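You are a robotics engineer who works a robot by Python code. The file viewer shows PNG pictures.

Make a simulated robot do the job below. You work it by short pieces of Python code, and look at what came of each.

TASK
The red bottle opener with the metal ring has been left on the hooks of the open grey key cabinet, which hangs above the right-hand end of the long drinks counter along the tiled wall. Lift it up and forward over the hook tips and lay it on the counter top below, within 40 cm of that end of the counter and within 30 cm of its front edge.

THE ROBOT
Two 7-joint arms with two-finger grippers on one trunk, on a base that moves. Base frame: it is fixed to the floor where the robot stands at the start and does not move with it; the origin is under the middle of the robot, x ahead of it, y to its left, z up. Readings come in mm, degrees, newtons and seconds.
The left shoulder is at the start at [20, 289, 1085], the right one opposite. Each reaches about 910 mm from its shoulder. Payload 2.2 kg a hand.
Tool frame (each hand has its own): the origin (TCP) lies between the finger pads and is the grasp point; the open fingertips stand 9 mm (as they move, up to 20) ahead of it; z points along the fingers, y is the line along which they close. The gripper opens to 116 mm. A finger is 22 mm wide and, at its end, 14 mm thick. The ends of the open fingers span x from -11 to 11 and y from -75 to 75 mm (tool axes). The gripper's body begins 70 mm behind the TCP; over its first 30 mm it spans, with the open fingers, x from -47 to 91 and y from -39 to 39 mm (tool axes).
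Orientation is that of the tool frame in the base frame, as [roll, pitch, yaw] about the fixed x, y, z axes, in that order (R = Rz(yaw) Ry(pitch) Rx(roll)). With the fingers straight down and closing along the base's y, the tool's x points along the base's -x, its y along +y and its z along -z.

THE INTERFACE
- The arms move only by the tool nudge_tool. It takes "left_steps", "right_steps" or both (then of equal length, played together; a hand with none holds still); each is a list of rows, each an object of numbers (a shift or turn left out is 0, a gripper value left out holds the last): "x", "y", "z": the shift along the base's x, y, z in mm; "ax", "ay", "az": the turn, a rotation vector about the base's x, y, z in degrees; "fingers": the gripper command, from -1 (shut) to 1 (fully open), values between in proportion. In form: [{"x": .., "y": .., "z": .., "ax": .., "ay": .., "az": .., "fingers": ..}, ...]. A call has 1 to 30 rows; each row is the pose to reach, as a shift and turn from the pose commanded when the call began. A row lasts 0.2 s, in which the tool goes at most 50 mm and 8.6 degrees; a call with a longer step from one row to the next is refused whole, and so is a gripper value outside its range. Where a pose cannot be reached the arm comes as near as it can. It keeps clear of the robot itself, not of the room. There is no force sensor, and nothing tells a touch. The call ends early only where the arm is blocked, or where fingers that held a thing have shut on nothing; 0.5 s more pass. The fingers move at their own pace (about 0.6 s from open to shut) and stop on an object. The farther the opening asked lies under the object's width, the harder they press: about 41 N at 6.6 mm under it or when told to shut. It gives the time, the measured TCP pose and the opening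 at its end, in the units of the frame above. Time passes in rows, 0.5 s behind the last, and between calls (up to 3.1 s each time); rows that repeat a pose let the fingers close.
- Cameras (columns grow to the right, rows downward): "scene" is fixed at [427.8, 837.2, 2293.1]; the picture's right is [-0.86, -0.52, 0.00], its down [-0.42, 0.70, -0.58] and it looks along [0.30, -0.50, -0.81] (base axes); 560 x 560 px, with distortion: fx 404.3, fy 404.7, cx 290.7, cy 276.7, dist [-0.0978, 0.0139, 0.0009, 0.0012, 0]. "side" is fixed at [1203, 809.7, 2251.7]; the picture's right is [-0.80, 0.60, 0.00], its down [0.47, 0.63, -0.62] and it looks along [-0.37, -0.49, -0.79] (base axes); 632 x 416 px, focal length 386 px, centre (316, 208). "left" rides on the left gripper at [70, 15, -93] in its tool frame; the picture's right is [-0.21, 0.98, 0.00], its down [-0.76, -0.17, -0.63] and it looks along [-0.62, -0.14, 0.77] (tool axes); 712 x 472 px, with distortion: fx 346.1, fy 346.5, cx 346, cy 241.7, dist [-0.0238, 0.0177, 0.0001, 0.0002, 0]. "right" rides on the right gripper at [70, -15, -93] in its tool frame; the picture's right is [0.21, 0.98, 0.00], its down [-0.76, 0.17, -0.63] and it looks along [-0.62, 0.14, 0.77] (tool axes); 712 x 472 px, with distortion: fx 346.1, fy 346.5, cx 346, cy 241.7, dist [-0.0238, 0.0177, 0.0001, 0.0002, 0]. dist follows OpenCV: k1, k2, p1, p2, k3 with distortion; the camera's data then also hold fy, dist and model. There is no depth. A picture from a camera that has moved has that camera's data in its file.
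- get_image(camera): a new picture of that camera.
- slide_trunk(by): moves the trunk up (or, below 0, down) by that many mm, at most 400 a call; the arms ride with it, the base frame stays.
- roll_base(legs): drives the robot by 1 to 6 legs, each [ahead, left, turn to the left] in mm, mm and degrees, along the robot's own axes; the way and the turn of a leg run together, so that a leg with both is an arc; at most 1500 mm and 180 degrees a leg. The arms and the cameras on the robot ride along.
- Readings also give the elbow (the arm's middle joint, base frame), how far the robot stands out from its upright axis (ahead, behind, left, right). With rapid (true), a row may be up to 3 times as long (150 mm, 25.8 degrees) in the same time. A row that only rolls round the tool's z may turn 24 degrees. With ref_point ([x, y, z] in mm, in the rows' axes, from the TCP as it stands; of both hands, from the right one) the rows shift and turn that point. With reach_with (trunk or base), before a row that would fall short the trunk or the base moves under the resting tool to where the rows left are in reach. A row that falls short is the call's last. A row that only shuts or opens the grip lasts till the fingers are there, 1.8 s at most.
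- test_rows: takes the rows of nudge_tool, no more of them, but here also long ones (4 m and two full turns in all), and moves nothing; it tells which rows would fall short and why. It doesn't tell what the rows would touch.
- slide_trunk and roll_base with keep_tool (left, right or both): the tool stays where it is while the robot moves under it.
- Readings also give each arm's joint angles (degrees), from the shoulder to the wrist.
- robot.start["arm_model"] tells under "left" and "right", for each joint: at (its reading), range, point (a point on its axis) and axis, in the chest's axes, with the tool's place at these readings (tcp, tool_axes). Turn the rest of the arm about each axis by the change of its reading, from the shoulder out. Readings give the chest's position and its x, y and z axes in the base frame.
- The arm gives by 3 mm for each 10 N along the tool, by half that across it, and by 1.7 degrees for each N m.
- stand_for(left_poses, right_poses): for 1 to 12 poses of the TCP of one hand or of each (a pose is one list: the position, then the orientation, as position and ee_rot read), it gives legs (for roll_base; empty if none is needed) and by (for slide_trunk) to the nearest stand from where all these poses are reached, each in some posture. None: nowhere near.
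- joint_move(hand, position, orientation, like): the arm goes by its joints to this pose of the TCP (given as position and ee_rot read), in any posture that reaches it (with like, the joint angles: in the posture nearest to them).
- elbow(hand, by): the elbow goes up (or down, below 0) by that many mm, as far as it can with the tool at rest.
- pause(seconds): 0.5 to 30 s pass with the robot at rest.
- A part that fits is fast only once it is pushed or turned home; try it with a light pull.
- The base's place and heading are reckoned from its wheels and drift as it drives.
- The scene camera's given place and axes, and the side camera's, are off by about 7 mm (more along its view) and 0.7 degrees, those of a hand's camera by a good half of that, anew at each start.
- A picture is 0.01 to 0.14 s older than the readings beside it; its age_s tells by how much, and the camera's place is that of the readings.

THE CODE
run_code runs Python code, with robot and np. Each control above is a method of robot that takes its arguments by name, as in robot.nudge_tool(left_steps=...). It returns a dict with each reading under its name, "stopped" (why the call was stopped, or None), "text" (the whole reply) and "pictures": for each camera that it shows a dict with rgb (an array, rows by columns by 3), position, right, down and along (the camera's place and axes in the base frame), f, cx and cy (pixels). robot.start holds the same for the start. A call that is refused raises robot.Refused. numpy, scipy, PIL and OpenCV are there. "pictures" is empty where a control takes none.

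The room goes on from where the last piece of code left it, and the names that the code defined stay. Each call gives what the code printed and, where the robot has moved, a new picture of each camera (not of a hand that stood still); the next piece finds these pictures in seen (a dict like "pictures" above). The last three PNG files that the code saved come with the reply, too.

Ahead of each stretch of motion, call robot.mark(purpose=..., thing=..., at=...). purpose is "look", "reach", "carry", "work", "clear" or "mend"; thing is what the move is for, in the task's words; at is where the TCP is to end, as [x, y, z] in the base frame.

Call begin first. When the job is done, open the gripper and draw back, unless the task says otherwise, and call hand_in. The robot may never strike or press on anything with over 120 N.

Request:
begin()

```text
The code runs in /workdir/runs/start0.
clock: 0.0
left_position: [509.2, 404.2, 997.2]
left_ee_rot: [-179.9, -0.1, 180.0]
left_finger_gap: 114.5
left_joint angles: [150.8, 7.9, -10.2, 96.4, -2.2, -53.4, -11.5]
left_elbow: [221.2, 341.9, 1382.8]
right_position: [400.7, -29.0, 998.0]
right_ee_rot: [-179.9, 0.0, 179.9]
right_finger_gap: 114.5
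right_joint angles: [122.4, 15.2, 74.7, 105.9, 118.8, 77.0, -96.9]
right_elbow: [333.1, -354.4, 1270.7]
trunk travel left (down, up): [-228.0, 262.0]
robot x, y, heading: [-0.1, -2.5, -0.2]
stands out: [561.0, 310.0, 479.0, 417.0]
chest position: [4.9, 1.8, 1083.7]
chest axes: [[1.0, 0.0, -0.0041], [0.0, 1.0, -0.0013], [0.0041, 0.0013, 1.0]]
at 0 s; pictures: scene, right, left, side
```

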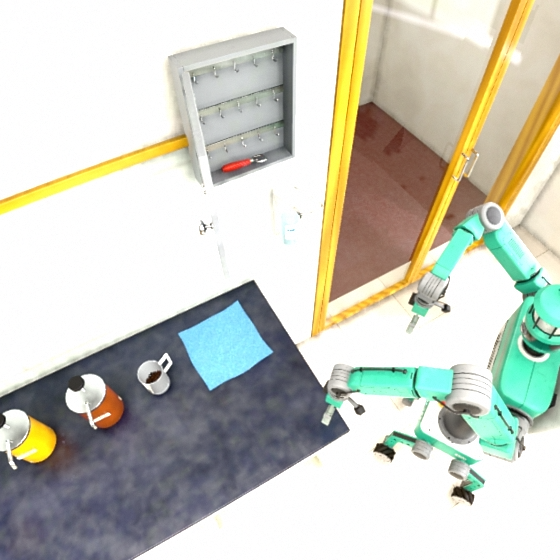

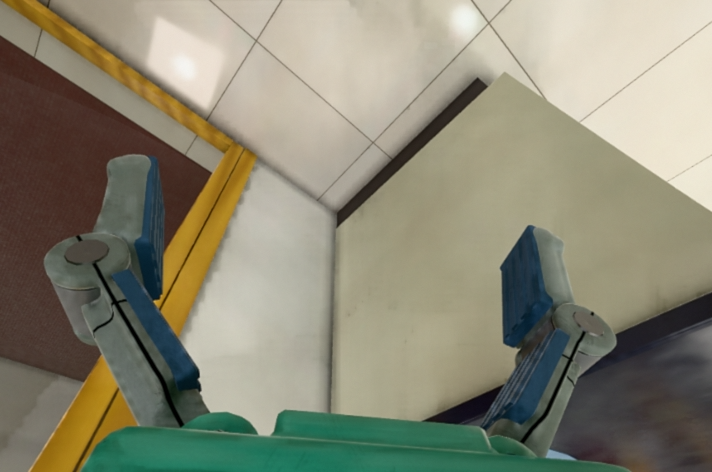

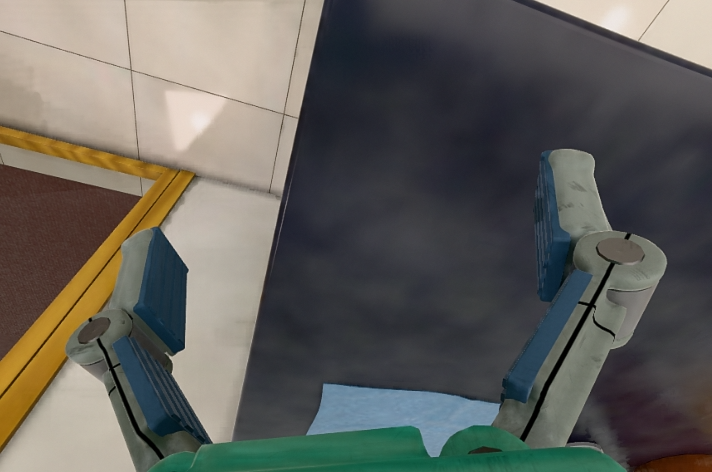

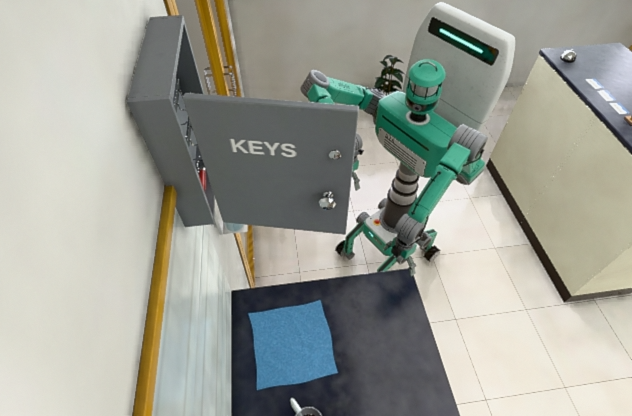

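```python
from PIL import Image
import cv2, json
S=robot.start
print(S.keys())
for k,v in S['pictures'].items():
    print(k,{a:(b if a!='rgb' else b.shape) for a,b in v.items()})
print(json.dumps(S['arm_model'],default=str))
def crop(p,box,s,name):
    im=Image.fromarray(p['rgb']).crop(box)
    im=im.resize((im.width*s,im.height*s),Image.BICUBIC); im.save(name)
P=S['pictures']
crop(P['scene'],(160,15,330,285),5,'a.png')
crop(P['side'],(110,0,380,250),4,'b.png')
```

```text
dict_keys(['stopped', 'text', 'clock', 'left_position', 'left_ee_rot', 'left_finger_gap', 'left_joint angles', 'left_elbow', 'right_position', 'right_ee_rot', 'right_finger_gap', 'right_joint angles', 'right_elbow', 'trunk travel left (down, up)', 'robot x, y, heading', 'stands out', 'chest position', 'chest axes', 'pictures', 'arm_model'])
scene {'position': array([ 427.8,  837.2, 2293.1]), 'right': array([-0.8552, -0.5184,  0.    ]), 'down': array([-0.422 ,  0.6962, -0.5806]), 'along': array([ 0.301 , -0.4965, -0.8142]), 'f': 404.3, 'cx': 290.7, 'cy': 276.7, 'fy': 404.7, 'dist': array([-0.0978,  0.0139,  0.0009,  0.0012,  0.    ]), 'model': 'radial', 'age_s': 0.09, 'rgb': (560, 560, 3)}
right {'position': array([ 330.7,  -43.7, 1092.3]), 'right': array([-0.2141,  0.9768, -0.    ]), 'down': array([0.757 , 0.1659, 0.632 ]), 'along': array([ 0.6174,  0.1354, -0.775 ]), 'f': 346.1, 'cx': 346.0, 'cy': 241.7, 'fy': 346.5, 'dist': array([-0.0238,  0.0177,  0.0001,  0.0002,  0.    ]), 'model': 'radial', 'age_s': 0.077, 'rgb': (472, 712, 3)}
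left {'position': array([ 440.1,  418.5, 1092. ]), 'right': array([ 0.2138,  0.9769, -0.0025]), 'down': array([ 0.7589, -0.1645,  0.63  ]), 'along': array([ 0.615 , -0.1366, -0.7766]), 'f': 346.1, 'cx': 346.0, 'cy': 241.7, 'fy': 346.5, 'dist': array([-0.0238,  0.0177,  0.0001,  0.0002,  0.    ]), 'model': 'radial', 'age_s': 0.084, 'rgb': (472, 712, 3)}
side {'position': array([1203. ,  809.7, 2251.7]), 'right': array([-0.7989,  0.6014,  0.    ]), 'down': array([ 0.4725,  0.6276, -0.6187]), 'along': array([-0.3721, -0.4943, -0.7856]), 'f': 386.2, 'cx': 316.0, 'cy': 208.0, 'age_s': 0.091, 'rgb': (416, 632, 3)}
{"left": {"at": [150.81, 7.87, -10.23, 96.36, -2.19, -53.4, -11.46], "range": [[-66.0, 170.0], [-23.0, 147.0], [-147.0, 147.0], [2.0, 144.0], [-164.0, 164.0], [-115.0, 115.0], [-172.0, 172.0]], "point": [[15.6, 214.2, 1.4], [15.6, 287.2, 1.5], [68.0, 302.0, 96.1], [216.7, 342.1, 301.5], [319.6, 364.2, 263.2], [500.3, 400.9, 128.3], [500.7, 400.9, 73.3]], "axis": [[0.0, -1.0, -0.0013], [-0.875, -0.0006, 0.4842], [-0.4796, -0.1358, -0.8669], [-0.2206, 0.9749, -0.0307], [-0.791, -0.1604, 0.5905], [0.1986, -0.9801, -0.0002], [-0.007, -0.0016, 1.0]], "slides": [false, false, false, false, false, false, false], "tcp": [501.8, 401.2, -79.3], "tool_axes": [[-1.0, 0.0, -0.007], [0.0, 1.0, 0.0016], [0.007, 0.0016, -1.0]]}, "right": {"at": [122.36, 15.25, 74.71, 105.87, 118.8, 76.96, -96.95], "range": [[-66.0, 170.0], [-23.0, 147.0], [-147.0, 147.0], [2.0, 144.0], [-164.0, 164.0], [-115.0, 115.0], [-172.0, 172.0]], "point": [[15.6, -217.0, 0.8], [15.6, -290.0, 0.7], [104.4, -318.8, 57.4], [322.6, -356.9, 187.1], [363.0, -252.8, 178.0], [390.4, -31.8, 127.0], [390.8, -31.7, 72.0]], "axis": [[0.0, -1.0, -0.0013], [0.5386, 0.0011, -0.8426], [0.8129, -0.2636, 0.5193], [-0.4611, 0.2533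, 0.8504], [0.1199, 0.9674, -0.2232], [-0.9926, 0.1213, -0.0078], [0.0081, 0.0015, -1.0]], "slides": [false, false, false, false, false, false, false], "tcp": [392.1, -31.5, -80.6], "tool_axes": [[-1.0, 0.0003, -0.0081], [0.0003, 1.0, 0.0015], [0.0081, 0.0015, -1.0]]}}
at 0 s; pictures: a.png, b.png
```

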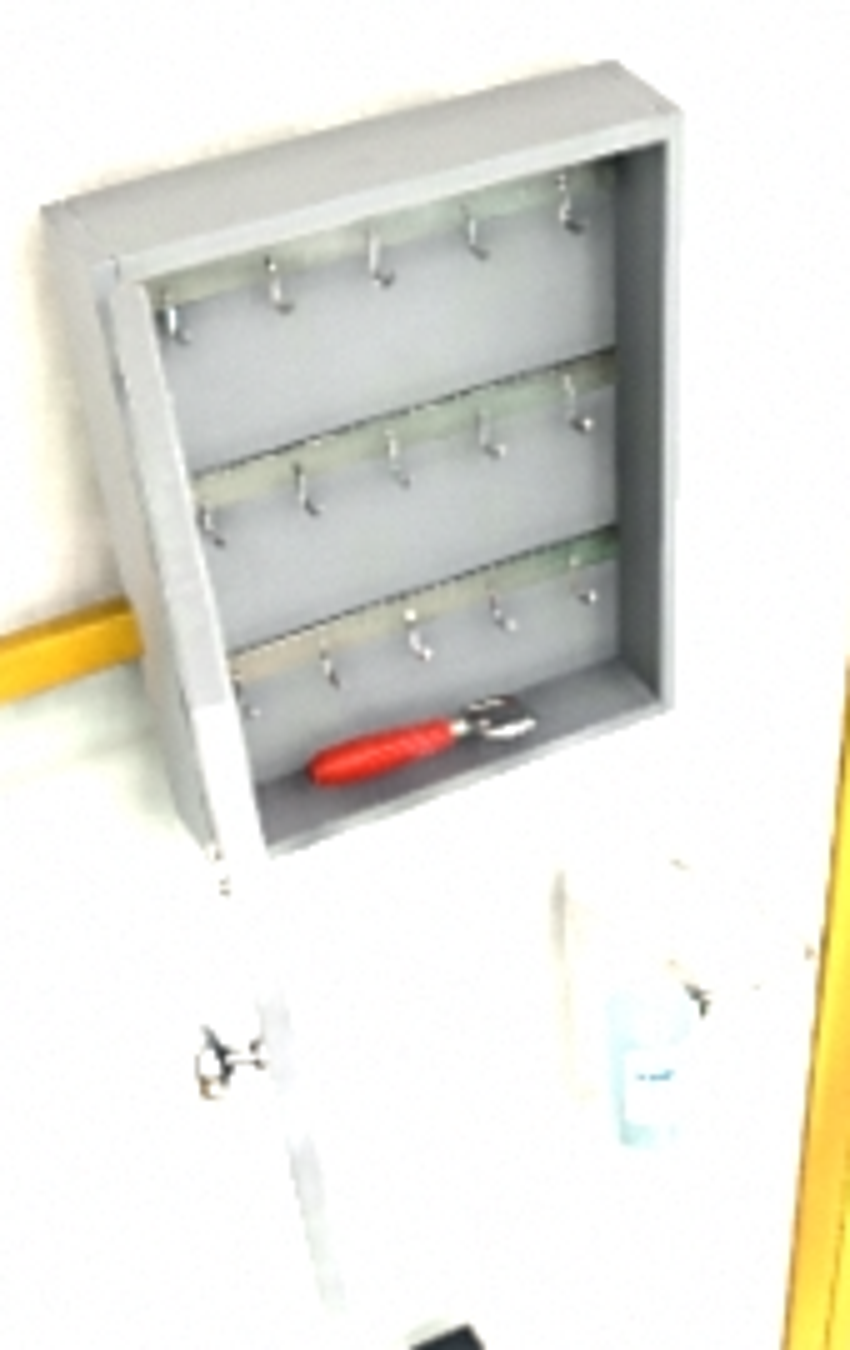

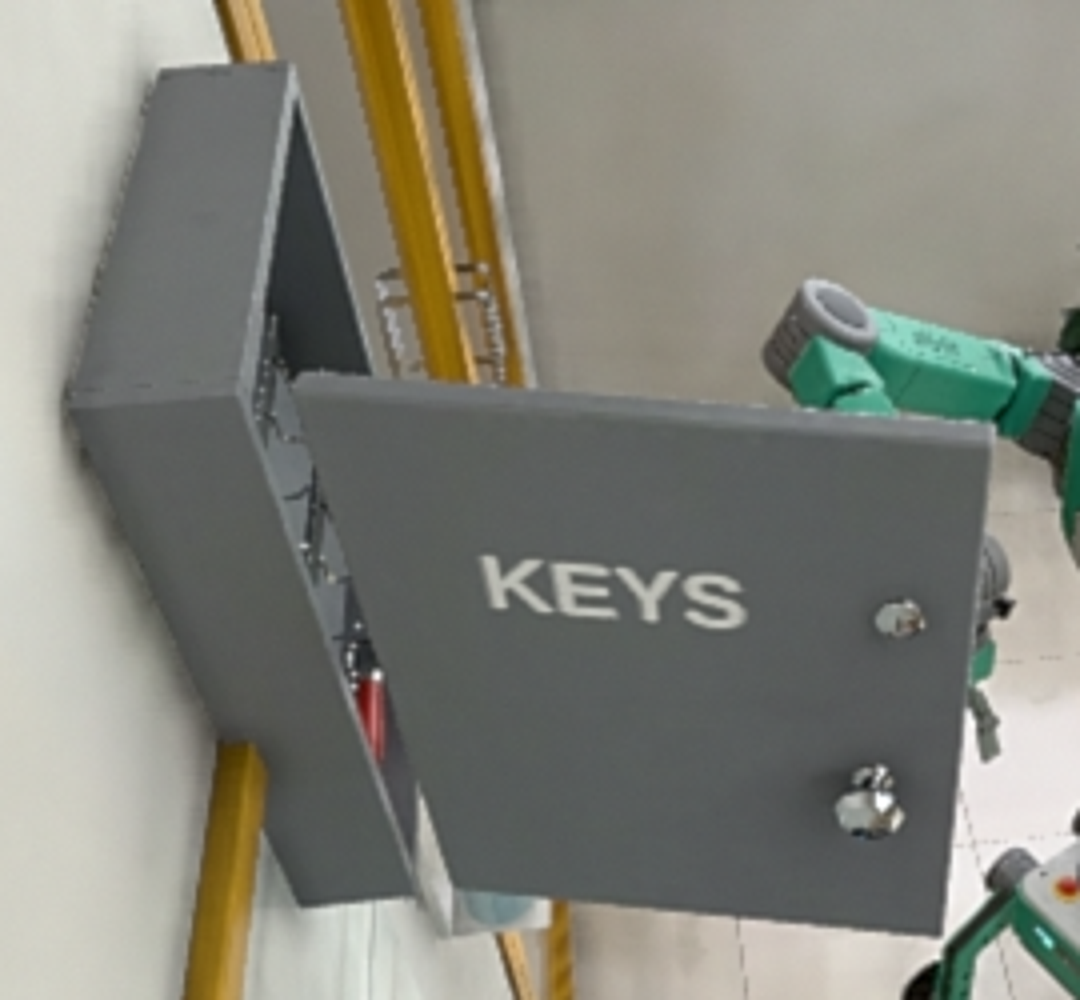

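```python
from scipy.spatial.transform import Rotation as Rot
np.set_printoptions(precision=1,suppress=True)
def KD(p):
    K=np.array([[p['f'],0,p['cx']],[0,p.get('fy',p['f']),p['cy']],[0,0,1.]])
    D=np.array(p.get('dist',np.zeros(5)),float)
    return K,D
def ray(p,uv):
    K,D=KD(p)
    n=cv2.undistortPointsIter(np.array([[uv]],float),K,D,None,None,(3,50,1e-9))[0,0]
    d=n[0]*np.array(p['right'])+n[1]*np.array(p['down'])+np.array(p['along'])
    return np.array(p['position'],float),d/np.linalg.norm(d)
def tri(obs):
    A=np.zeros((3,3));b=np.zeros(3);rs=[ray(p,uv) for p,uv in obs]
    for o,d in rs:
        M=np.eye(3)-np.outer(d,d);A+=M;b+=M@o
    X=np.linalg.solve(A,b)
    return X,[round(float(np.linalg.norm(np.cross(X-o,d))),1) for o,d in rs]
def proj(p,X):
    K,D=KD(p)
    X=np.atleast_2d(X)-p['position']
    C=np.stack([X@p['right'],X@p['down'],X@p['along']],1)
    return cv2.projectPoints(C,np.zeros(3),np.zeros(3),K,D)[0][:,0]
def onz(p,uv,z):
    o,d=ray(p,uv);return o+d*(z-o[2])/d[2]
sc,sd=P['scene'],P['side']
A=lambda x,y:(160+x/5-.5,15+y/5-.5)
B=lambda x,y:(110+x/4-.5,y/4-.5)
pts={'top back left':(A(42,208),B(68,405)),'top front left':(A(108,268),B(240,393)),'top front right':(A(682,110),B(291,63)),'top back right':(A(612,62),B(160,70)),
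'handle end':(A(310,772),B(375,760)),'handle neck':(A(452,730),B(371,682)),'ring':(A(500,716),B(360,650)),'door top outer':(A(212,705),B(992,425)),'door bottom outer':(A(335,1310),B(942,935)),
'knob':(A(212,1075),B(868,810)),'bot back left':(A(178,838),B(302,905)),
'counter back':((253,280),(232,290)),'counter front':((350,430),(412,269)),
'cloth1':((238,301),(248,312)),'cloth2':((272,351),(320,300)),'cloth3':((211,390),(337,373)),'cloth4':((179,334),(257,389))}
for k,(a,b) in pts.items(): print(k,*tri([(sc,a),(sd,b)]))
crop(sc,(205,130,300,195),12,'a.png')
crop(sd,(180,130,240,210),12,'b.png')
```

```text
top back left [1133.5  206.1 1870.3] [2.6, 2.6]
top front left [1072.9  231.8 1866.3] [4.1, 4.1]
top front right [ 933.8  -18.3 1868.6] [5.0, 5.0]
top back right [ 992.4  -49.9 1868.8] [4.2, 4.2]
handle end [1055.6  172.7 1560.7] [2.1, 2.1]
handle neck [1022.6   86.6 1539.6] [1.9, 1.9]
ring [1013.3   50.1 1531.1] [0.0, 0.0]
door top outer [ 842.3  441.1 1867. ] [0.1, 0.1]
door bottom outer [ 845.1  443.8 1515.8] [2.1, 2.1]
knob [ 893.2  435.3 1651.2] [2.5, 2.5]
bot back left [1131.   208.8 1511.3] [6.2, 6.2]
counter back [1060.6   95.3  919.9] [0.0, 0.0]
counter front [443.4 430.2 900.3] [3.5, 3.5]
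cloth1 [1056.8  206.9  915.1] [2.2, 2.2]
cloth2 [820.2 324.7 918.5] [1.1, 1.1]
cloth3 [928.3 559.9 902.3] [1.1, 1.1]
cloth4 [1167.3  446.7  909.5] [1.4, 1.4]
at 0 s; pictures: a.png, b.png
```

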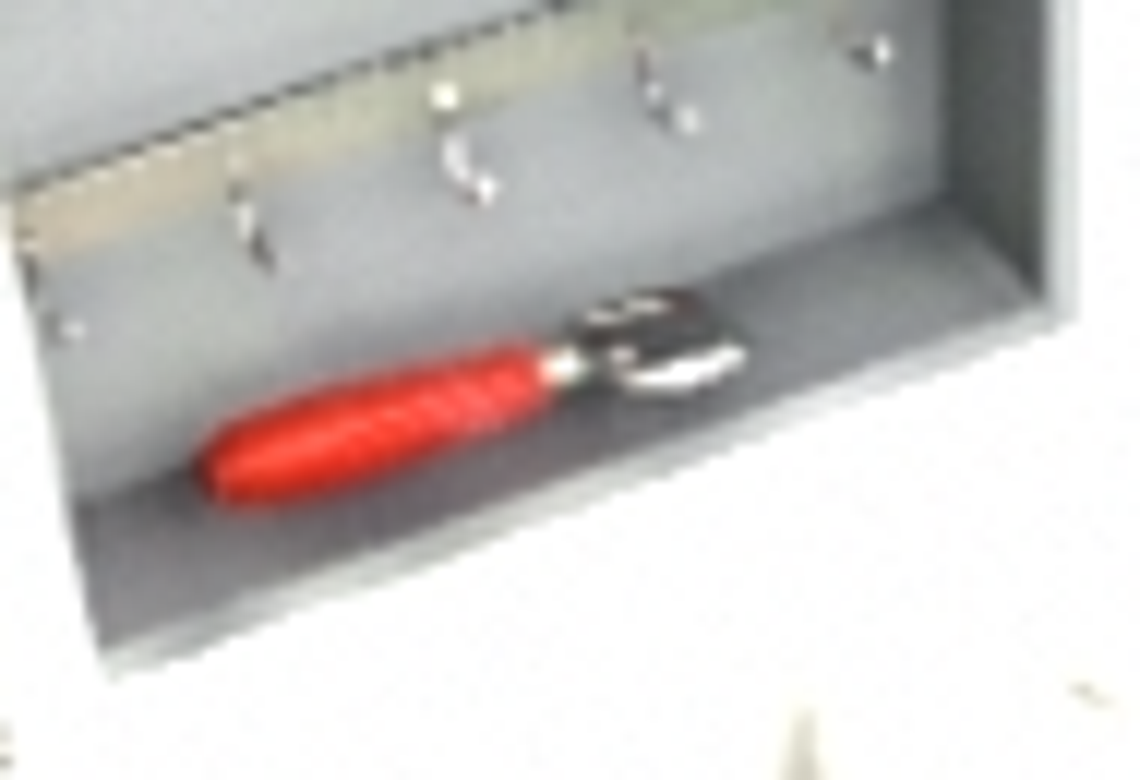

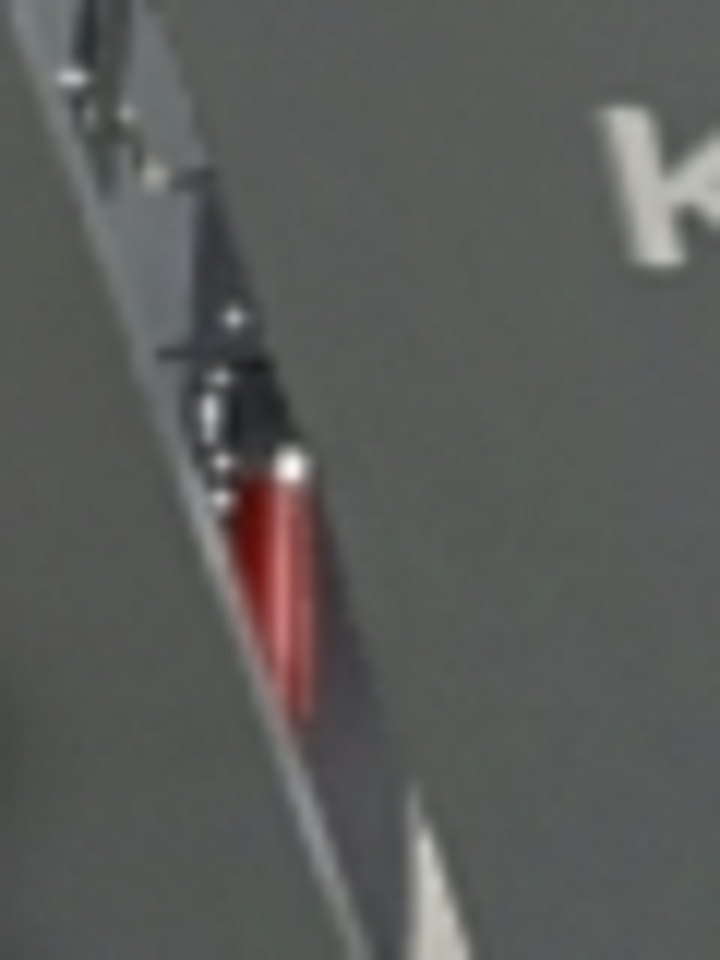

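```python
th=np.radians(-28.7)
n=np.array([np.cos(th),np.sin(th),0]);t=np.array([-np.sin(th),np.cos(th),0]);Z=np.array([0,0,1.])
W=np.stack([n,t,Z],1)
w=lambda X:np.array(X)@W
b=lambda u,v,z:W@np.array([u,v,z],float)
def onu(p,uv,u):
    o,d=ray(p,uv);return o+d*(u-o@n)/(d@n)
for k,(a_,b_) in pts.items(): print(k,w(tri([(sc,a_),(sd,b_)])[0]))
C=lambda x,y:(205+x/12-.5,130+y/12-.5)
print('floor front R',w(onu(sc,C(1042,298),829)),'front L',w(onu(sc,C(100,652),829)))
zf=onu(sc,C(1042,298),829)[2]
print('floor back R',w(onz(sc,C(945,198),zf)),'back L',w(onz(sc,C(70,510),zf)))
for q in [(200,470),(545,370),(740,335)]: print('opener',w(onz(sc,C(*q),zf+11)))
for q in [(72,335),(268,268),(485,200),(688,125),(878,62)]: print('hook',w(onu(sc,C(*q),868)))
for q in [(384,453),(462,495),(405,401)]: print('wheel',onz(sc,q,50))
for q in [(341,249),(433,253)]: print('wheel',onz(sd,q,50))
print('dispenser',w(onu(sc,(273,188),890)),w(onu(sc,(289,243),830)),w(onu(sc,(322,205),800)))
print('doorframe',w(onz(sc,(313,336),0)),w(onz(sc,(410,283),0)))
def Rtool(phi,yaw=0):
    p=np.radians(phi);z=np.sin(p)*n-np.cos(p)*Z;x=-t;y=np.cross(z,x)
    return Rot.from_rotvec(Z*np.radians(yaw)).as_matrix()@np.stack([x,y,z],1)
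eul=lambda R:Rot.from_matrix(R).as_euler('xyz',degrees=True)
poses=[[*b(850,610,1548),*eul(Rtool(20))],[*b(790,610,1600),*eul(Rtool(25))],[*b(700,500,1600),*eul(Rtool(45))]]
print(robot.stand_for(left_poses=poses)['text'])
print(robot.stand_for(left_poses=poses+[[*b(360,740,930),*eul(Rtool(0))]])['text'])
crop(sc,(310,190,560,520),4,'a.png')
crop(sd,(290,40,520,290),4,'b.png')
```

```text
top back left [ 895.3  725.1 1870.3]
top front left [ 829.7  718.6 1866.3]
top front right [ 827.9  432.3 1868.6]
top back right [ 894.4  432.8 1868.8]
handle end [ 843.   658.4 1560.7]
handle neck [ 855.4  567.  1539.6]
ring [ 864.8  530.6 1531.1]
door top outer [ 527.   791.4 1867. ]
door bottom outer [ 528.1  795.1 1515.8]
knob [ 574.5  810.8 1651.2]
bot back left [ 891.8  726.3 1511.3]
counter back [884.6 593.  919.9]
counter front [182.4 590.2 900.3]
cloth1 [827.7 689.  915.1]
cloth2 [563.5 678.7 918.5]
cloth3 [545.4 936.9 902.3]
cloth4 [809.4 952.4 909.5]
floor front R [ 829.   442.2 1532.7] front L [ 829.   696.3 1531.1]
floor back R [ 876.5  443.1 1532.7] back L [ 877.7  683.  1532.7]
opener [ 862.1  654.2 1543.7]
opener [ 853.4  566.9 1543.7]
opener [ 841.2  520.  1543.7]
hook [ 868.   677.3 1588.7]
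hook [ 868.   627.9 1588.1]
hook [ 868.   571.9 1585.9]
hook [ 868.   517.7 1587.1]
hook [ 868.   465.7 1586.4]
wheel [242.5 192.   50. ]
wheel [-192.5  182.3   50. ]
wheel [ 256.2 -127.7   50. ]
wheel [ 236.6 -195.7   50. ]
wheel [-232.1  196.2   50. ]
dispenser [ 890.   477.6 1367.7] [ 830.   451.  1128.2] [ 800.   335.  1294.9]
doorframe [920.  228.8   0. ] [ 927.1 -569.5    0. ]
legs: [[600.0, -75.0, 0.0], [0.0, 0.0, -15.0]]
by: 200.0
legs: [[600.0, -75.0, 0.0], [0.0, 0.0, -15.0]]
by: 200.0
at 0 s; pictures: scene, side, a.png, b.png
```

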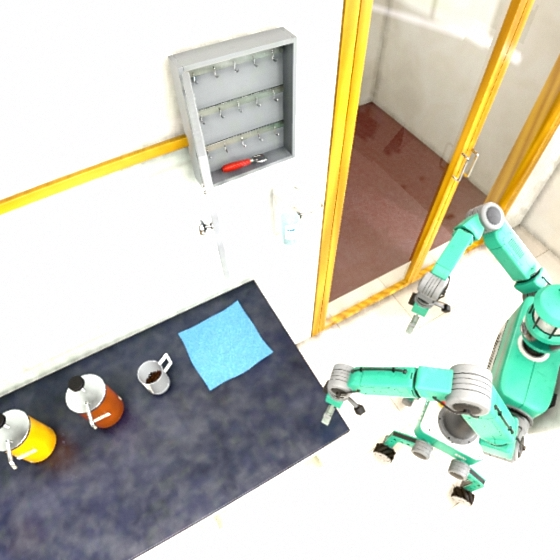

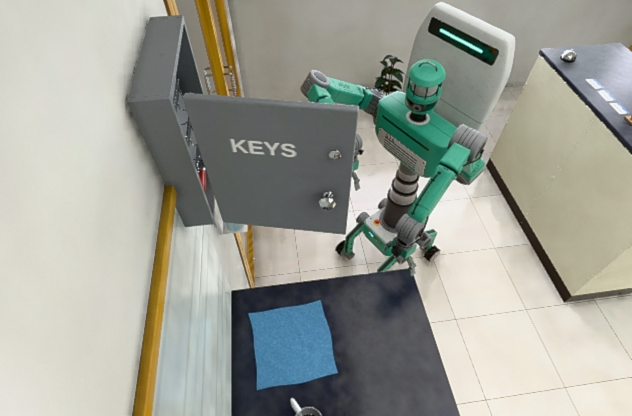

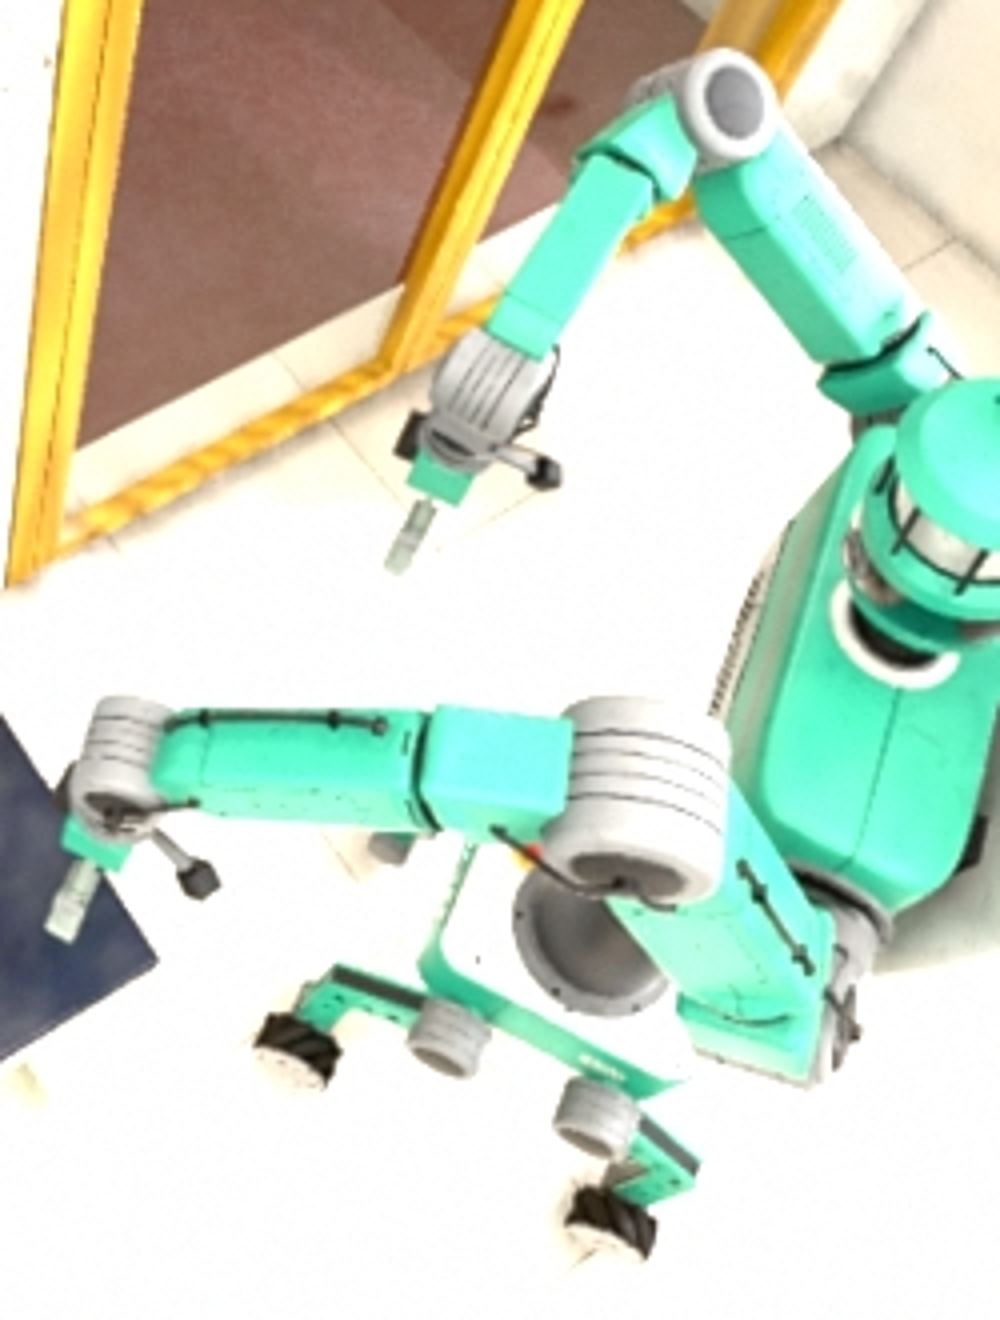

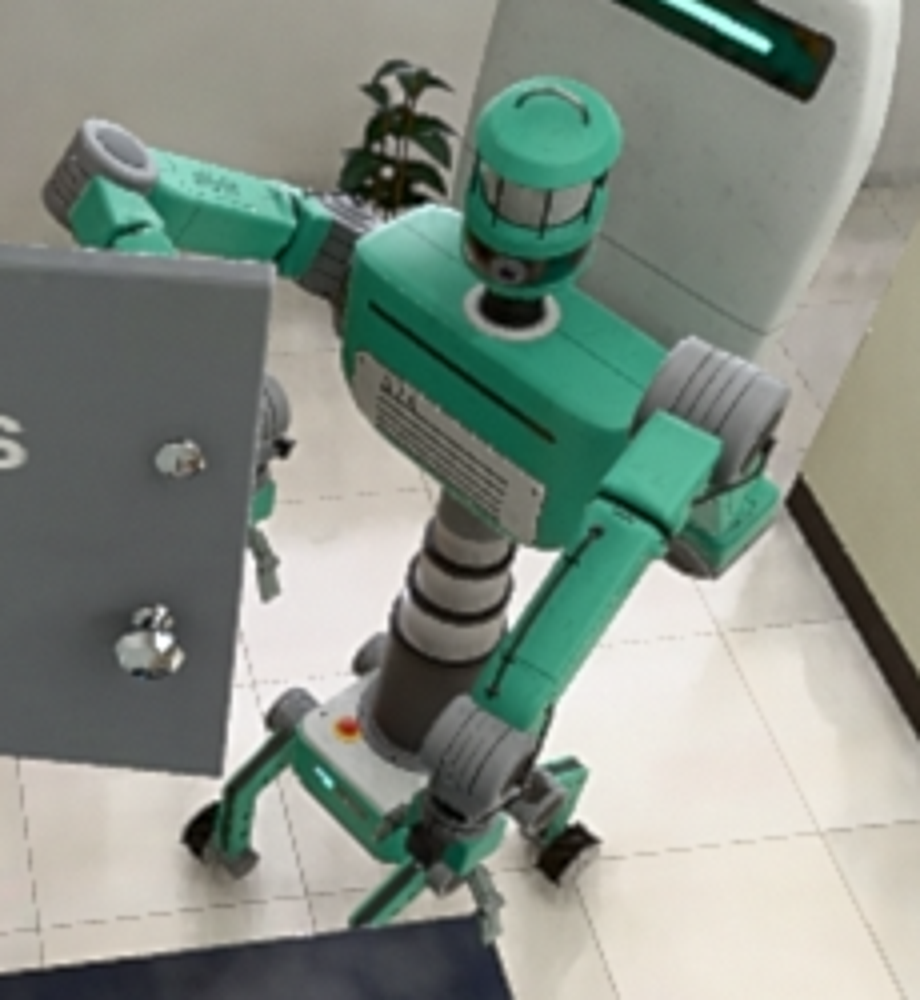

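```python
from scipy.optimize import least_squares
AM=S['arm_model']['left']
q0=np.array(AM['at']);PT=np.array(AM['point']);AX=np.array(AM['axis']);RG=np.array(AM['range'])
def fk(q):
    R=np.eye(3);p=np.zeros(3);js=[]
    for i in range(7):
        js.append(R@PT[i]+p)
        Ri=Rot.from_rotvec(AX[i]/np.linalg.norm(AX[i])*np.radians(q[i]-q0[i])).as_matrix()
        p=p+R@(PT[i]-Ri@PT[i]);R=R@Ri
    return R@np.array(AM['tcp'])+p,R@np.array(AM['tool_axes']).T,np.array(js)
def ik(X,R,cp,cR,qs):
    Xc=cR.T@(X-cp);Rc=cR.T@R
    def f(q):
        p,Rr,_=fk(q)
        return np.r_[p-Xc,300*Rot.from_matrix(Rr@Rc.T).as_rotvec(),0.03*(q-qs)]
    s=least_squares(f,np.clip(qs,RG[:,0]+4,RG[:,1]-4),bounds=(RG[:,0]+3,RG[:,1]-3))
    js=fk(s.x)[2]@cR.T+cp
    return s.x,np.linalg.norm(s.fun[:6]),js
for (u,v,h) in [(300,230,-28.7),(350,230,-28.7),(350,200,-15),(350,190,0),(330,230,-10)]:
    cR=Rot.from_euler('z',h,degrees=True).as_matrix();cp=b(u,v,1084+250)+cR@[5,2,0]
    print('stand',u,v,h,b(u,v,0),'R hand',w(cp+cR@[400,-30,-85]),'wheel',w(cp+cR@[310,240,0]))
    q=q0
    for X,R in [(b(700,500,1580),Rtool(55)),(b(800,590,1590),Rtool(35)),(b(850,600,1548),Rtool(35)),(b(850,600,1548),Rtool(20)),(b(850,600,1548),Rtool(70)),(b(700,580,1560),Rtool(35)),(b(600,600,1300),Rtool(20)),(b(420,720,1100),Rtool(0)),(b(380,740,930),Rtool(0))]:
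        q,e,js=ik(X,R,cp,cR,q);print('  ',w(X),q,round(e,1),'elb',w(js[3]))
```

```text
stand 300 230 -28.7 [373.6  57.7   0. ] R hand [ 705.  202. 1249.] wheel [ 615.  472. 1334.]
   [ 700.  500. 1580.] [167.  -20.  -49.2  83.9  61.  -79.9  41.2] 163.7 elb [ 417.9  416.4 1672.3]
   [ 800.  590. 1590.] [167.  -20.  -42.6  81.9  44.6 -73.7  52.6] 8.7 elb [ 420.2  414.1 1670.9]
   [ 850.  600. 1548.] [161.8 -19.  -41.   82.8  47.2 -66.6  51.2] 0.0 elb [ 451.5  419.5 1661.7]
   [ 850.  600. 1548.] [154.1 -15.2 -43.8  66.9  39.1 -84.7  59.1] 0.0 elb [ 495.4  444.2 1647.4]
   [ 850.  600. 1548.] [167.  -20.  -37.9 107.3  99.3 -43.2   1.9] 30.8 elb [ 421.7  412.2 1669.8]
   [ 700.  580. 1560.] [167.  -20.  -52.   87.4  47.8 -84.7  41.9] 82.0 elb [ 416.8  417.3 1672.9]
   [ 600.  600. 1300.] [167.  -20.  -43.2 140.6  58.3 -47.4   7. ] 53.1 elb [ 420.   414.3 1671. ]
   [ 420.  720. 1100.] [157.1  24.  -60.2 141.   32.6 -16.1  -5.1] 55.9 elb [ 459.   691.4 1626.4]
   [380. 740. 930.] [162.3  65.4 -64.9 139.4  12.5  26.3  -1. ] 0.0 elb [ 371.1  861.6 1452.3]
stand 350 230 -28.7 [417.5  33.7   0. ] R hand [ 755.  202. 1249.] wheel [ 665.  472. 1334.]
   [ 700.  500. 1580.] [167.  -20.  -60.5  88.6  65.5 -91.1  31.2] 190.5 elb [ 463.3  419.7 1674.6]
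   [ 800.  590. 1590.] [167.  -20.  -48.3  82.   46.2 -81.1  48.4] 40.4 elb [ 468.2  416.1 1672.1]
   [ 850.  600. 1548.] [167.  -20.  -41.1  89.2  45.9 -67.8  48.2] 11.5 elb [ 470.7  413.5 1670.5]
   [ 850.  600. 1548.] [161.2 -18.7 -43.3  78.3  38.  -82.8  54.9] 0.0 elb [ 503.9  422.3 1661.5]
   [ 850.  600. 1548.] [167.  -20.  -44.5 111.5  99.8 -53.4  -2.2] 62.5 elb [ 469.6  414.8 1671.3]
   [ 700.  580. 1560.] [167.  -20.  -60.1  89.7  49.3 -92.2  34.6] 107.8 elb [ 463.4  419.7 1674.5]
   [ 600.  600. 1300.] [167.  -20.  -51.9 141.   51.7 -54.2   4.3] 72.9 elb [ 466.9  417.3 1672.9]
   [ 420.  720. 1100.] [166.9  29.8 -73.4 141.   16.8 -15.4  -2.5] 70.0 elb [ 446.6  725.6 1627.2]
   [380. 740. 930.] [167.   66.2 -78.7 140.5  -5.1  27.3   9.1] 0.0 elb [ 402.9  864.4 1450.5]
stand 350 200 -15 [403.    7.4   0. ] R hand [ 750.1  268.7 1249. ] wheel [ 598.7  509.7 1334. ]
   [ 700.  500. 1580.] [167.  -20.  -40.6  80.6  64.4 -82.1  37.3] 161.6 elb [ 424.   406.7 1670.4]
   [ 800.  590. 1590.] [167.  -20.  -32.3  77.   45.9 -74.8  50.6] 8.1 elb [ 427.1  404.  1668.6]
   [ 850.  600. 1548.] [161.5 -20.  -31.   77.2  48.2 -68.   49.7] 0.0 elb [ 458.2  411.  1656.9]
   [ 850.  600. 1548.] [152.8 -17.3 -34.3  59.8  39.9 -86.5  58.3] 0.0 elb [ 501.   440.1 1638.1]
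   [ 850.  600. 1548.] [167.  -20.  -27.6 102.3  98.9 -45.5   1.7] 29.9 elb [ 428.6  402.2 1667.6]
   [ 700.  580. 1560.] [167.  -20.  -42.2  83.   49.9 -85.8  39.3] 79.3 elb [ 423.4  407.2 1670.8]
   [ 600.  600. 1300.] [167.  -20.  -33.4 135.5  58.1 -48.9   4.9] 50.2 elb [ 426.7  404.4 1668.9]
   [ 420.  720. 1100.] [151.7  16.4 -47.  141.   43.  -15.  -14.6] 24.6 elb [ 447.   649.1 1628.1]
   [380. 740. 930.] [100.   14.4 -41.8 134.1 123.  -48.1 -80.6] 0.1 elb [ 611.4  675.3 1374.7]
stand 350 190 0 [398.2  -1.4   0. ] R hand [ 718.7  359.9 1249. ] wheel [ 510.1  553.5 1334. ]
   [ 700.  500. 1580.] [167.   31.1  56.9 105.4 -58.7 -46.6 129.3] 0.1 elb [ 227.5  641.  1649.1]
   [ 800.  590. 1590.] [145.9  17.3  61.8  61.1 -46.5 -75.6 100.2] 0.0 elb [ 374.9  626.2 1622.6]
   [ 850.  600. 1548.] [139.5  13.6  61.   55.9 -47.6 -71.9  98. ] 0.0 elb [ 415.5  622.6 1600.4]
   [ 850.  600. 1548.] [131.1  -2.4  61.2  20.8 -45.5 -98.7  85.4] 0.1 elb [ 497.4  551.5 1563.4]
   [ 850.  600. 1548.] [132.8  34.5  75.   91.9 -96.7 -39.6 134.5] 0.1 elb [ 350.6  726.2 1546.2]
   [ 700.  580. 1560.] [141.9  36.1  82.4  89.  -63.8 -82.1 118.1] 0.0 elb [ 309.8  713.1 1579.7]
   [ 600.  600. 1300.] [132.2  55.5  70.4 126.8 -74.6 -73.9 130.2] 0.0 elb [ 248.4  787.  1483.4]
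   [ 420.  720. 1100.] [118.4  88.   55.3 134.6 -93.5 -85.  107.7] 0.0 elb [  91.9  792.1 1338.7]
   [380. 740. 930.] [ 100.3   85.3   41.2  125.  -113.6  -58.9  107.3] 0.0 elb [ 103.1  796.2 1322.1]
stand 330 230 -10 [399.9  43.3   0. ] R hand [ 722.6  333.3 1249. ] wheel [ 550.8  560.2 1334. ]
   [ 700.  500. 1580.] [167.   35.1  61.9 109.6 -68.8 -57.1 143.3] 0.1 elb [ 276.3  714.  1638.3]
   [ 800.  590. 1590.] [148.5  25.6  64.7  71.3 -55.8 -78.4 112.9] 0.0 elb [ 392.7  695.4 1619.8]
   [ 850.  600. 1548.] [142.5  23.2  63.4  67.9 -57.7 -73.6 111. ] 0.0 elb [ 428.   692.6 1601.9]
   [ 850.  600. 1548.] [137.2  13.   64.3  46.2 -52.  -93.5 101.6] 0.0 elb [ 480.3  643.3 1592.2]
   [ 850.  600. 1548.] [ 134.9   41.9   76.3  100.3 -105.7  -49.5  144.6] 0.0 elb [ 386.1  786.6 1536.9]
   [ 700.  580. 1560.] [144.   41.3  84.4  96.  -67.6 -87.7 129.5] 0.0 elb [ 352.5  771.8 1572.3]
   [ 600.  600. 1300.] [133.7  61.4  73.4 134.7 -75.8 -79.7 143.3] 0.0 elb [ 301.7  847.9 1468.4]
   [ 420.  720. 1100.] [109.7  99.4  65.3 141.  -93.5 -89.9 113.6] 22.0 elb [ 116.1  846.9 1312.8]
   [380. 740. 930.] [  95.5   99.    42.1  134.9 -123.2  -62.2  116. ] 0.0 elb [ 108.5  843.4 1309.3]
at 0 s; pictures: none, as the robot has not moved
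```

```python
from scipy.interpolate import PchipInterpolator
def pose(r): return np.array(r['left_position'],float),Rot.from_euler('xyz',r['left_ee_rot'],degrees=True).as_matrix()
def rows_for(start,wps,vmax=42,wmax=7.5,ease=True,nmin=2):
    X0,R0=start
    K=[np.zeros(6)]+[np.r_[X-X0,np.degrees(Rot.from_matrix(R@R0.T).as_rotvec())] for X,R in wps]
    K=np.array(K);d=np.diff(K,axis=0)
    s=np.r_[0,np.cumsum(np.maximum(np.linalg.norm(d[:,:3],axis=1)/vmax,np.linalg.norm(d[:,3:],axis=1)/wmax))]
    f=PchipInterpolator(s/s[-1],K)
    N=max(nmin,int(np.ceil(s[-1])))
    while True:
        wt=np.ones(N)
        if ease and N>=4: wt[0]=wt[-1]=.45
        if ease and N>=7: wt[1]=wt[-2]=.8
        Q=f(np.cumsum(wt)/wt.sum());dq=np.diff(np.vstack([np.zeros(6),Q]),axis=0)
        if np.linalg.norm(dq[:,:3],axis=1).max()<=min(vmax*1.12,49.5) and np.linalg.norm(dq[:,3:],axis=1).max()<=min(wmax*1.12,8.5): break
        N+=1
    return [dict(zip(['x','y','z','ax','ay','az'],map(float,q))) for q in Q]
gap2f=lambda g:g/58-1
H=-20.;ST=b(275,170,0)
Rh=Rot.from_euler('z',H,degrees=True).as_matrix()
Xl,Rl=b(745,535,1595),Rtool(40)
Xrel,Rrel=Rh.T@(Xl-ST),Rh.T@Rl
print(ST,Xrel,w(Xrel))
robot.mark(purpose='reach',thing='red bottle opener',at=Xl.tolist())
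r=robot.slide_trunk(by=250);print(r['text'])
rows=rows_for(pose(r),[(Xrel,Rrel)]);print(len(rows))
print(robot.test_rows(left_steps=rows)['text'])
```

```text
[322.9  17.1   0. ] [ 519.8  289.7 1595. ] [ 316.8  503.7 1595. ]
clock: 3.6
left_position: [509.6, 404.6, 1247.1]
left_ee_rot: [-179.9, -0.1, 180.0]
left_finger_gap: 114.5
left_joint angles: [150.9, 7.9, -10.2, 96.5, -2.2, -53.4, -11.5]
left_elbow: [224.4, 344.2, 1631.4]
right_position: [400.4, -28.7, 1247.9]
right_ee_rot: [-179.9, -0.1, 179.9]
right_finger_gap: 114.5
right_joint angles: [122.4, 15.2, 74.6, 105.9, 118.9, 76.9, -97.0]
right_elbow: [326.2, -355.4, 1520.8]
trunk travel left (down, up): [-478.0, 12.0]
robot x, y, heading: [-0.1, -2.5, -0.2]
stands out: [562.0, 310.0, 479.0, 417.0]
chest position: [5.0, 1.6, 1333.2]
chest axes: [[1.0, 0.0, -0.004], [0.0, 1.0, -0.0013], [0.004, 0.0013, 1.0]]
13
every row is in reach
at 4 s; pictures: scene, right, left, side
```

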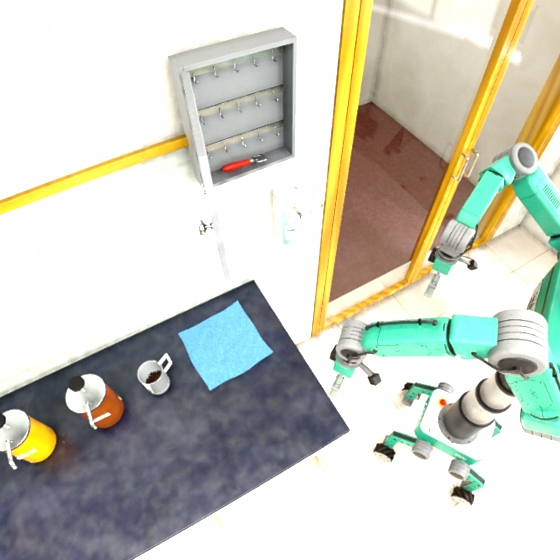

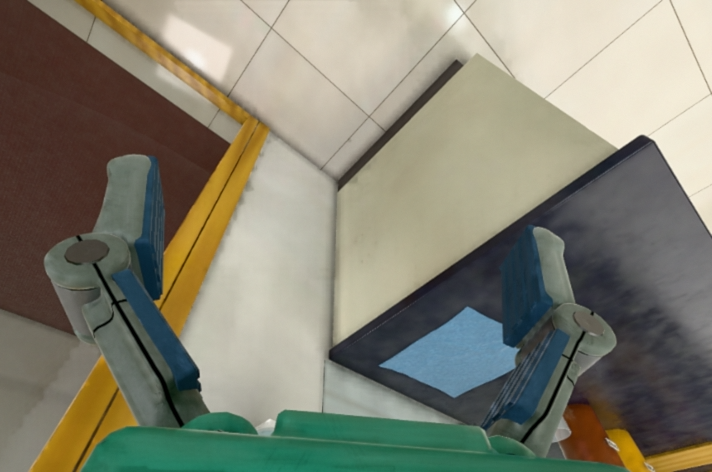

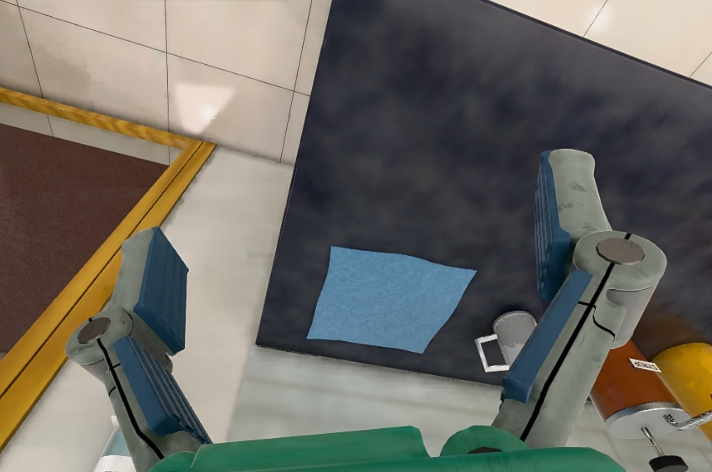

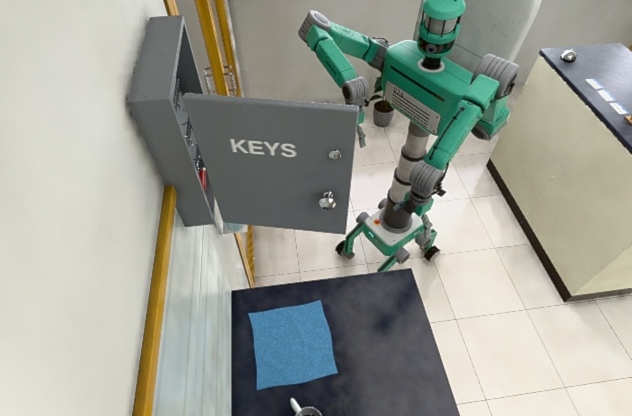

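```python
L0=P['left'];L1=seen['left'];R1=seen['right']
for i,q in enumerate(rows): q['fingers']=gap2f(44)
r=robot.nudge_tool(left_steps=rows);print(r['text'])
print(w(r['left_position']),w(r['left_elbow']))
```

```text
clock: 9.6
left_position: [518.5, 288.4, 1598.9]
left_ee_rot: [-140.3, 0.1, -98.7]
left_finger_gap: 42.0
left_joint angles: [153.5, 40.3, 68.5, 85.3, -67.5, -82.7, 123.7]
left_elbow: [160.4, 500.8, 1595.9]
right_position: [401.1, -28.5, 1249.7]
right_ee_rot: [-179.9, -0.1, 179.9]
right_finger_gap: 114.5
right_joint angles: [122.4, 15.2, 74.6, 105.9, 118.8, 76.8, -97.0]
right_elbow: [326.2, -355.4, 1520.8]
left joints allow a turn about the tool's z of: [300.0, -50.0]
trunk travel left (down, up): [-478.0, 12.0]
robot x, y, heading: [-0.1, -2.5, -0.2]
stands out: [558.0, 310.0, 585.0, 417.0]
chest position: [3.6, 1.7, 1334.8]
chest axes: [[1.0, 0.0, -0.0036], [0.0, 1.0, -0.0016], [0.0036, 0.0016, 1.0]]
[ 316.3  502.  1598.9] [ -99.8  516.3 1595.9]
at 10 s; pictures: scene, left, side
```

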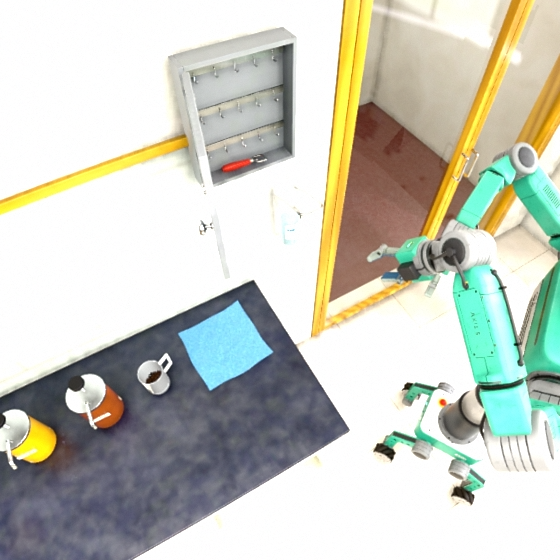

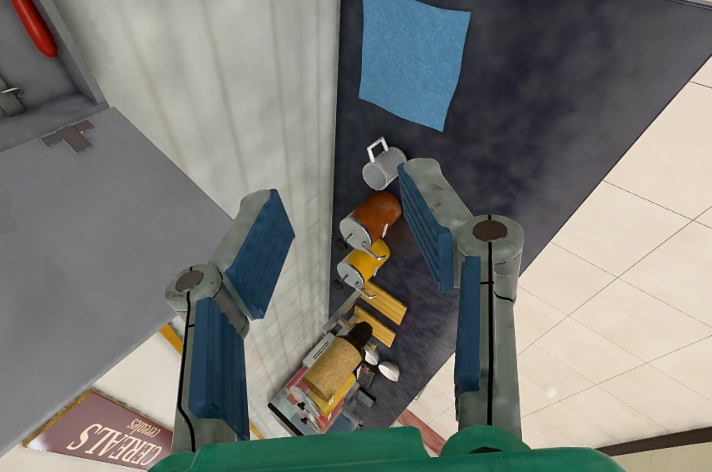

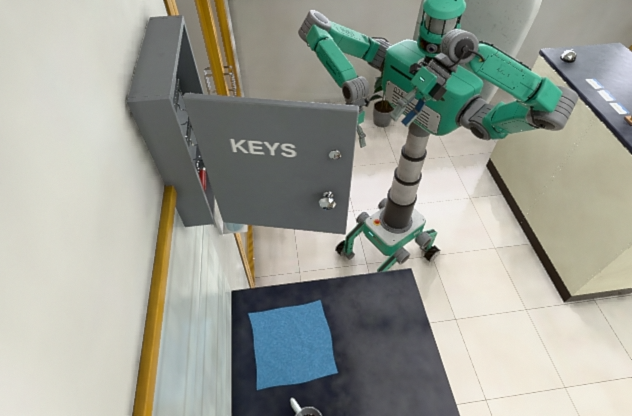

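```python
L2=seen['left']
print(w(tri([(L2,(55,55)),(sc,C(200,470))])[0]),w(tri([(L2,(99,104)),(sc,C(100,652))])[0]))
d=Rot.from_euler('z',10.1,degrees=True).as_matrix()@(ST-[0,-2.5,0])*1.005
print(d)
r=robot.roll_base(legs=[[float(d[0]),float(d[1]),-19.8]]);print(r['text'])
print(w(r['left_position']),w(r['left_elbow']))
```

```text
[ 888.7  646.2 1520.2] [ 836.8  696.3 1518.2]
[316.   76.2   0. ]
clock: 12.3
left_position: [903.2, 119.7, 1597.9]
left_ee_rot: [-140.2, 0.1, -118.3]
left_finger_gap: 42.0
left_joint angles: [153.5, 40.3, 68.5, 85.2, -67.5, -82.7, 123.7]
left_elbow: [641.6, 442.3, 1593.4]
right_position: [685.8, -138.0, 1248.8]
right_ee_rot: [-179.8, -0.1, 160.4]
right_finger_gap: 114.5
right_joint angles: [122.3, 15.2, 74.6, 105.9, 118.9, 76.9, -96.9]
right_elbow: [505.4, -421.4, 1521.7]
trunk travel left (down, up): [-479.0, 11.0]
robot x, y, heading: [322.1, 22.2, -19.6]
stands out: [558.0, 308.0, 586.0, 416.0]
chest position: [324.3, 21.5, 1335.1]
chest axes: [[0.942, -0.3355, -0.0036], [0.3355, 0.942, -0.0017], [0.0039, 0.0004, 1.0]]
[ 734.8  538.7 1597.9] [ 350.4  696.1 1593.4]
at 12 s; pictures: scene, right, left, side
```

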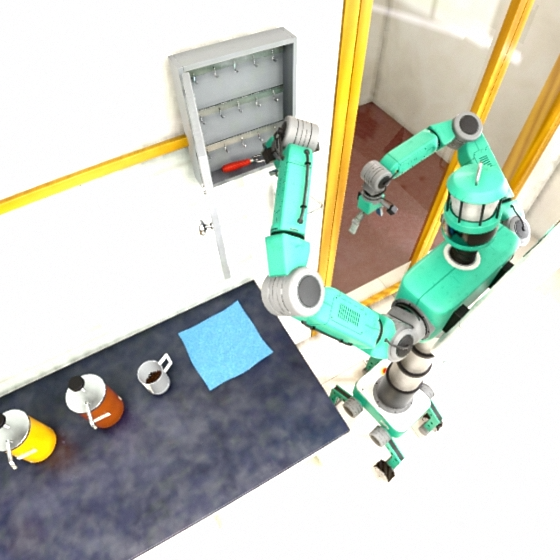

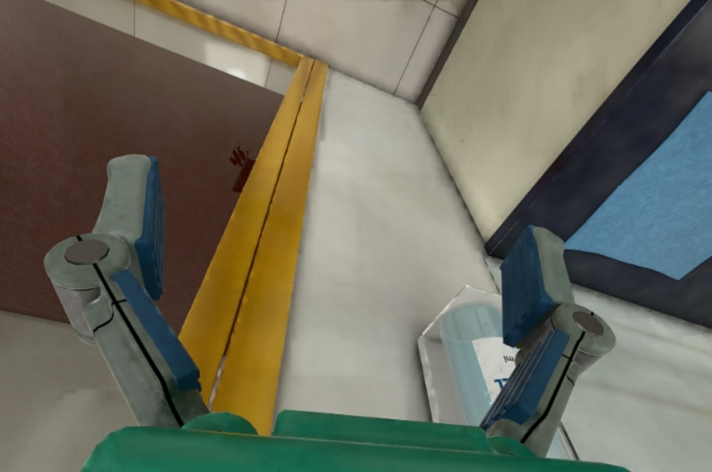

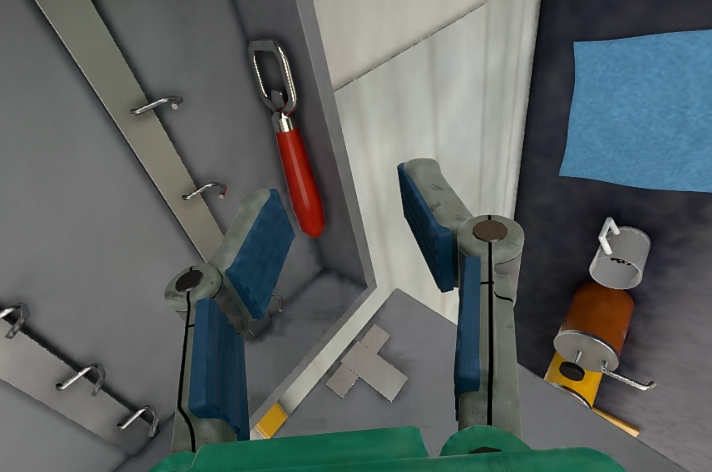

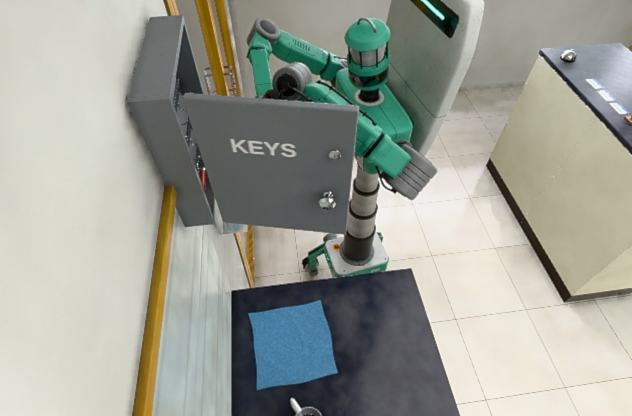

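```python
L3=seen['left'];sc3=seen['scene'];sd3=seen['side'];R3=seen['right']
crop(L3,(150,0,420,360),4,'a.png')
crop(L2,(0,0,160,170),6,'b.png')
def virt(p,target,f,size,name,up=Z):
    o=np.array(p['position']);a=target-o;a/=np.linalg.norm(a);rt=np.cross(a,up);rt/=np.linalg.norm(rt);dn=np.cross(a,rt)
    xs,ys=np.meshgrid(np.arange(size[0])-size[0]/2,np.arange(size[1])-size[1]/2)
    X=o+100*(a+xs[...,None]/f*rt+ys[...,None]/f*dn)
    uv=proj(p,X.reshape(-1,3)).reshape(size[1],size[0],2).astype(np.float32)
    im=cv2.remap(p['rgb'],uv[...,0],uv[...,1],cv2.INTER_CUBIC);Image.fromarray(im).save(name)
    return dict(rgb=im,position=o,right=rt,down=dn,along=a,f=f,cx=size[0]/2,cy=size[1]/2)
V3=virt(L3,b(860,600,1545),1400,(1200,900),'c.png')
```

```text
at 12 s; pictures: a.png, b.png, c.png
```

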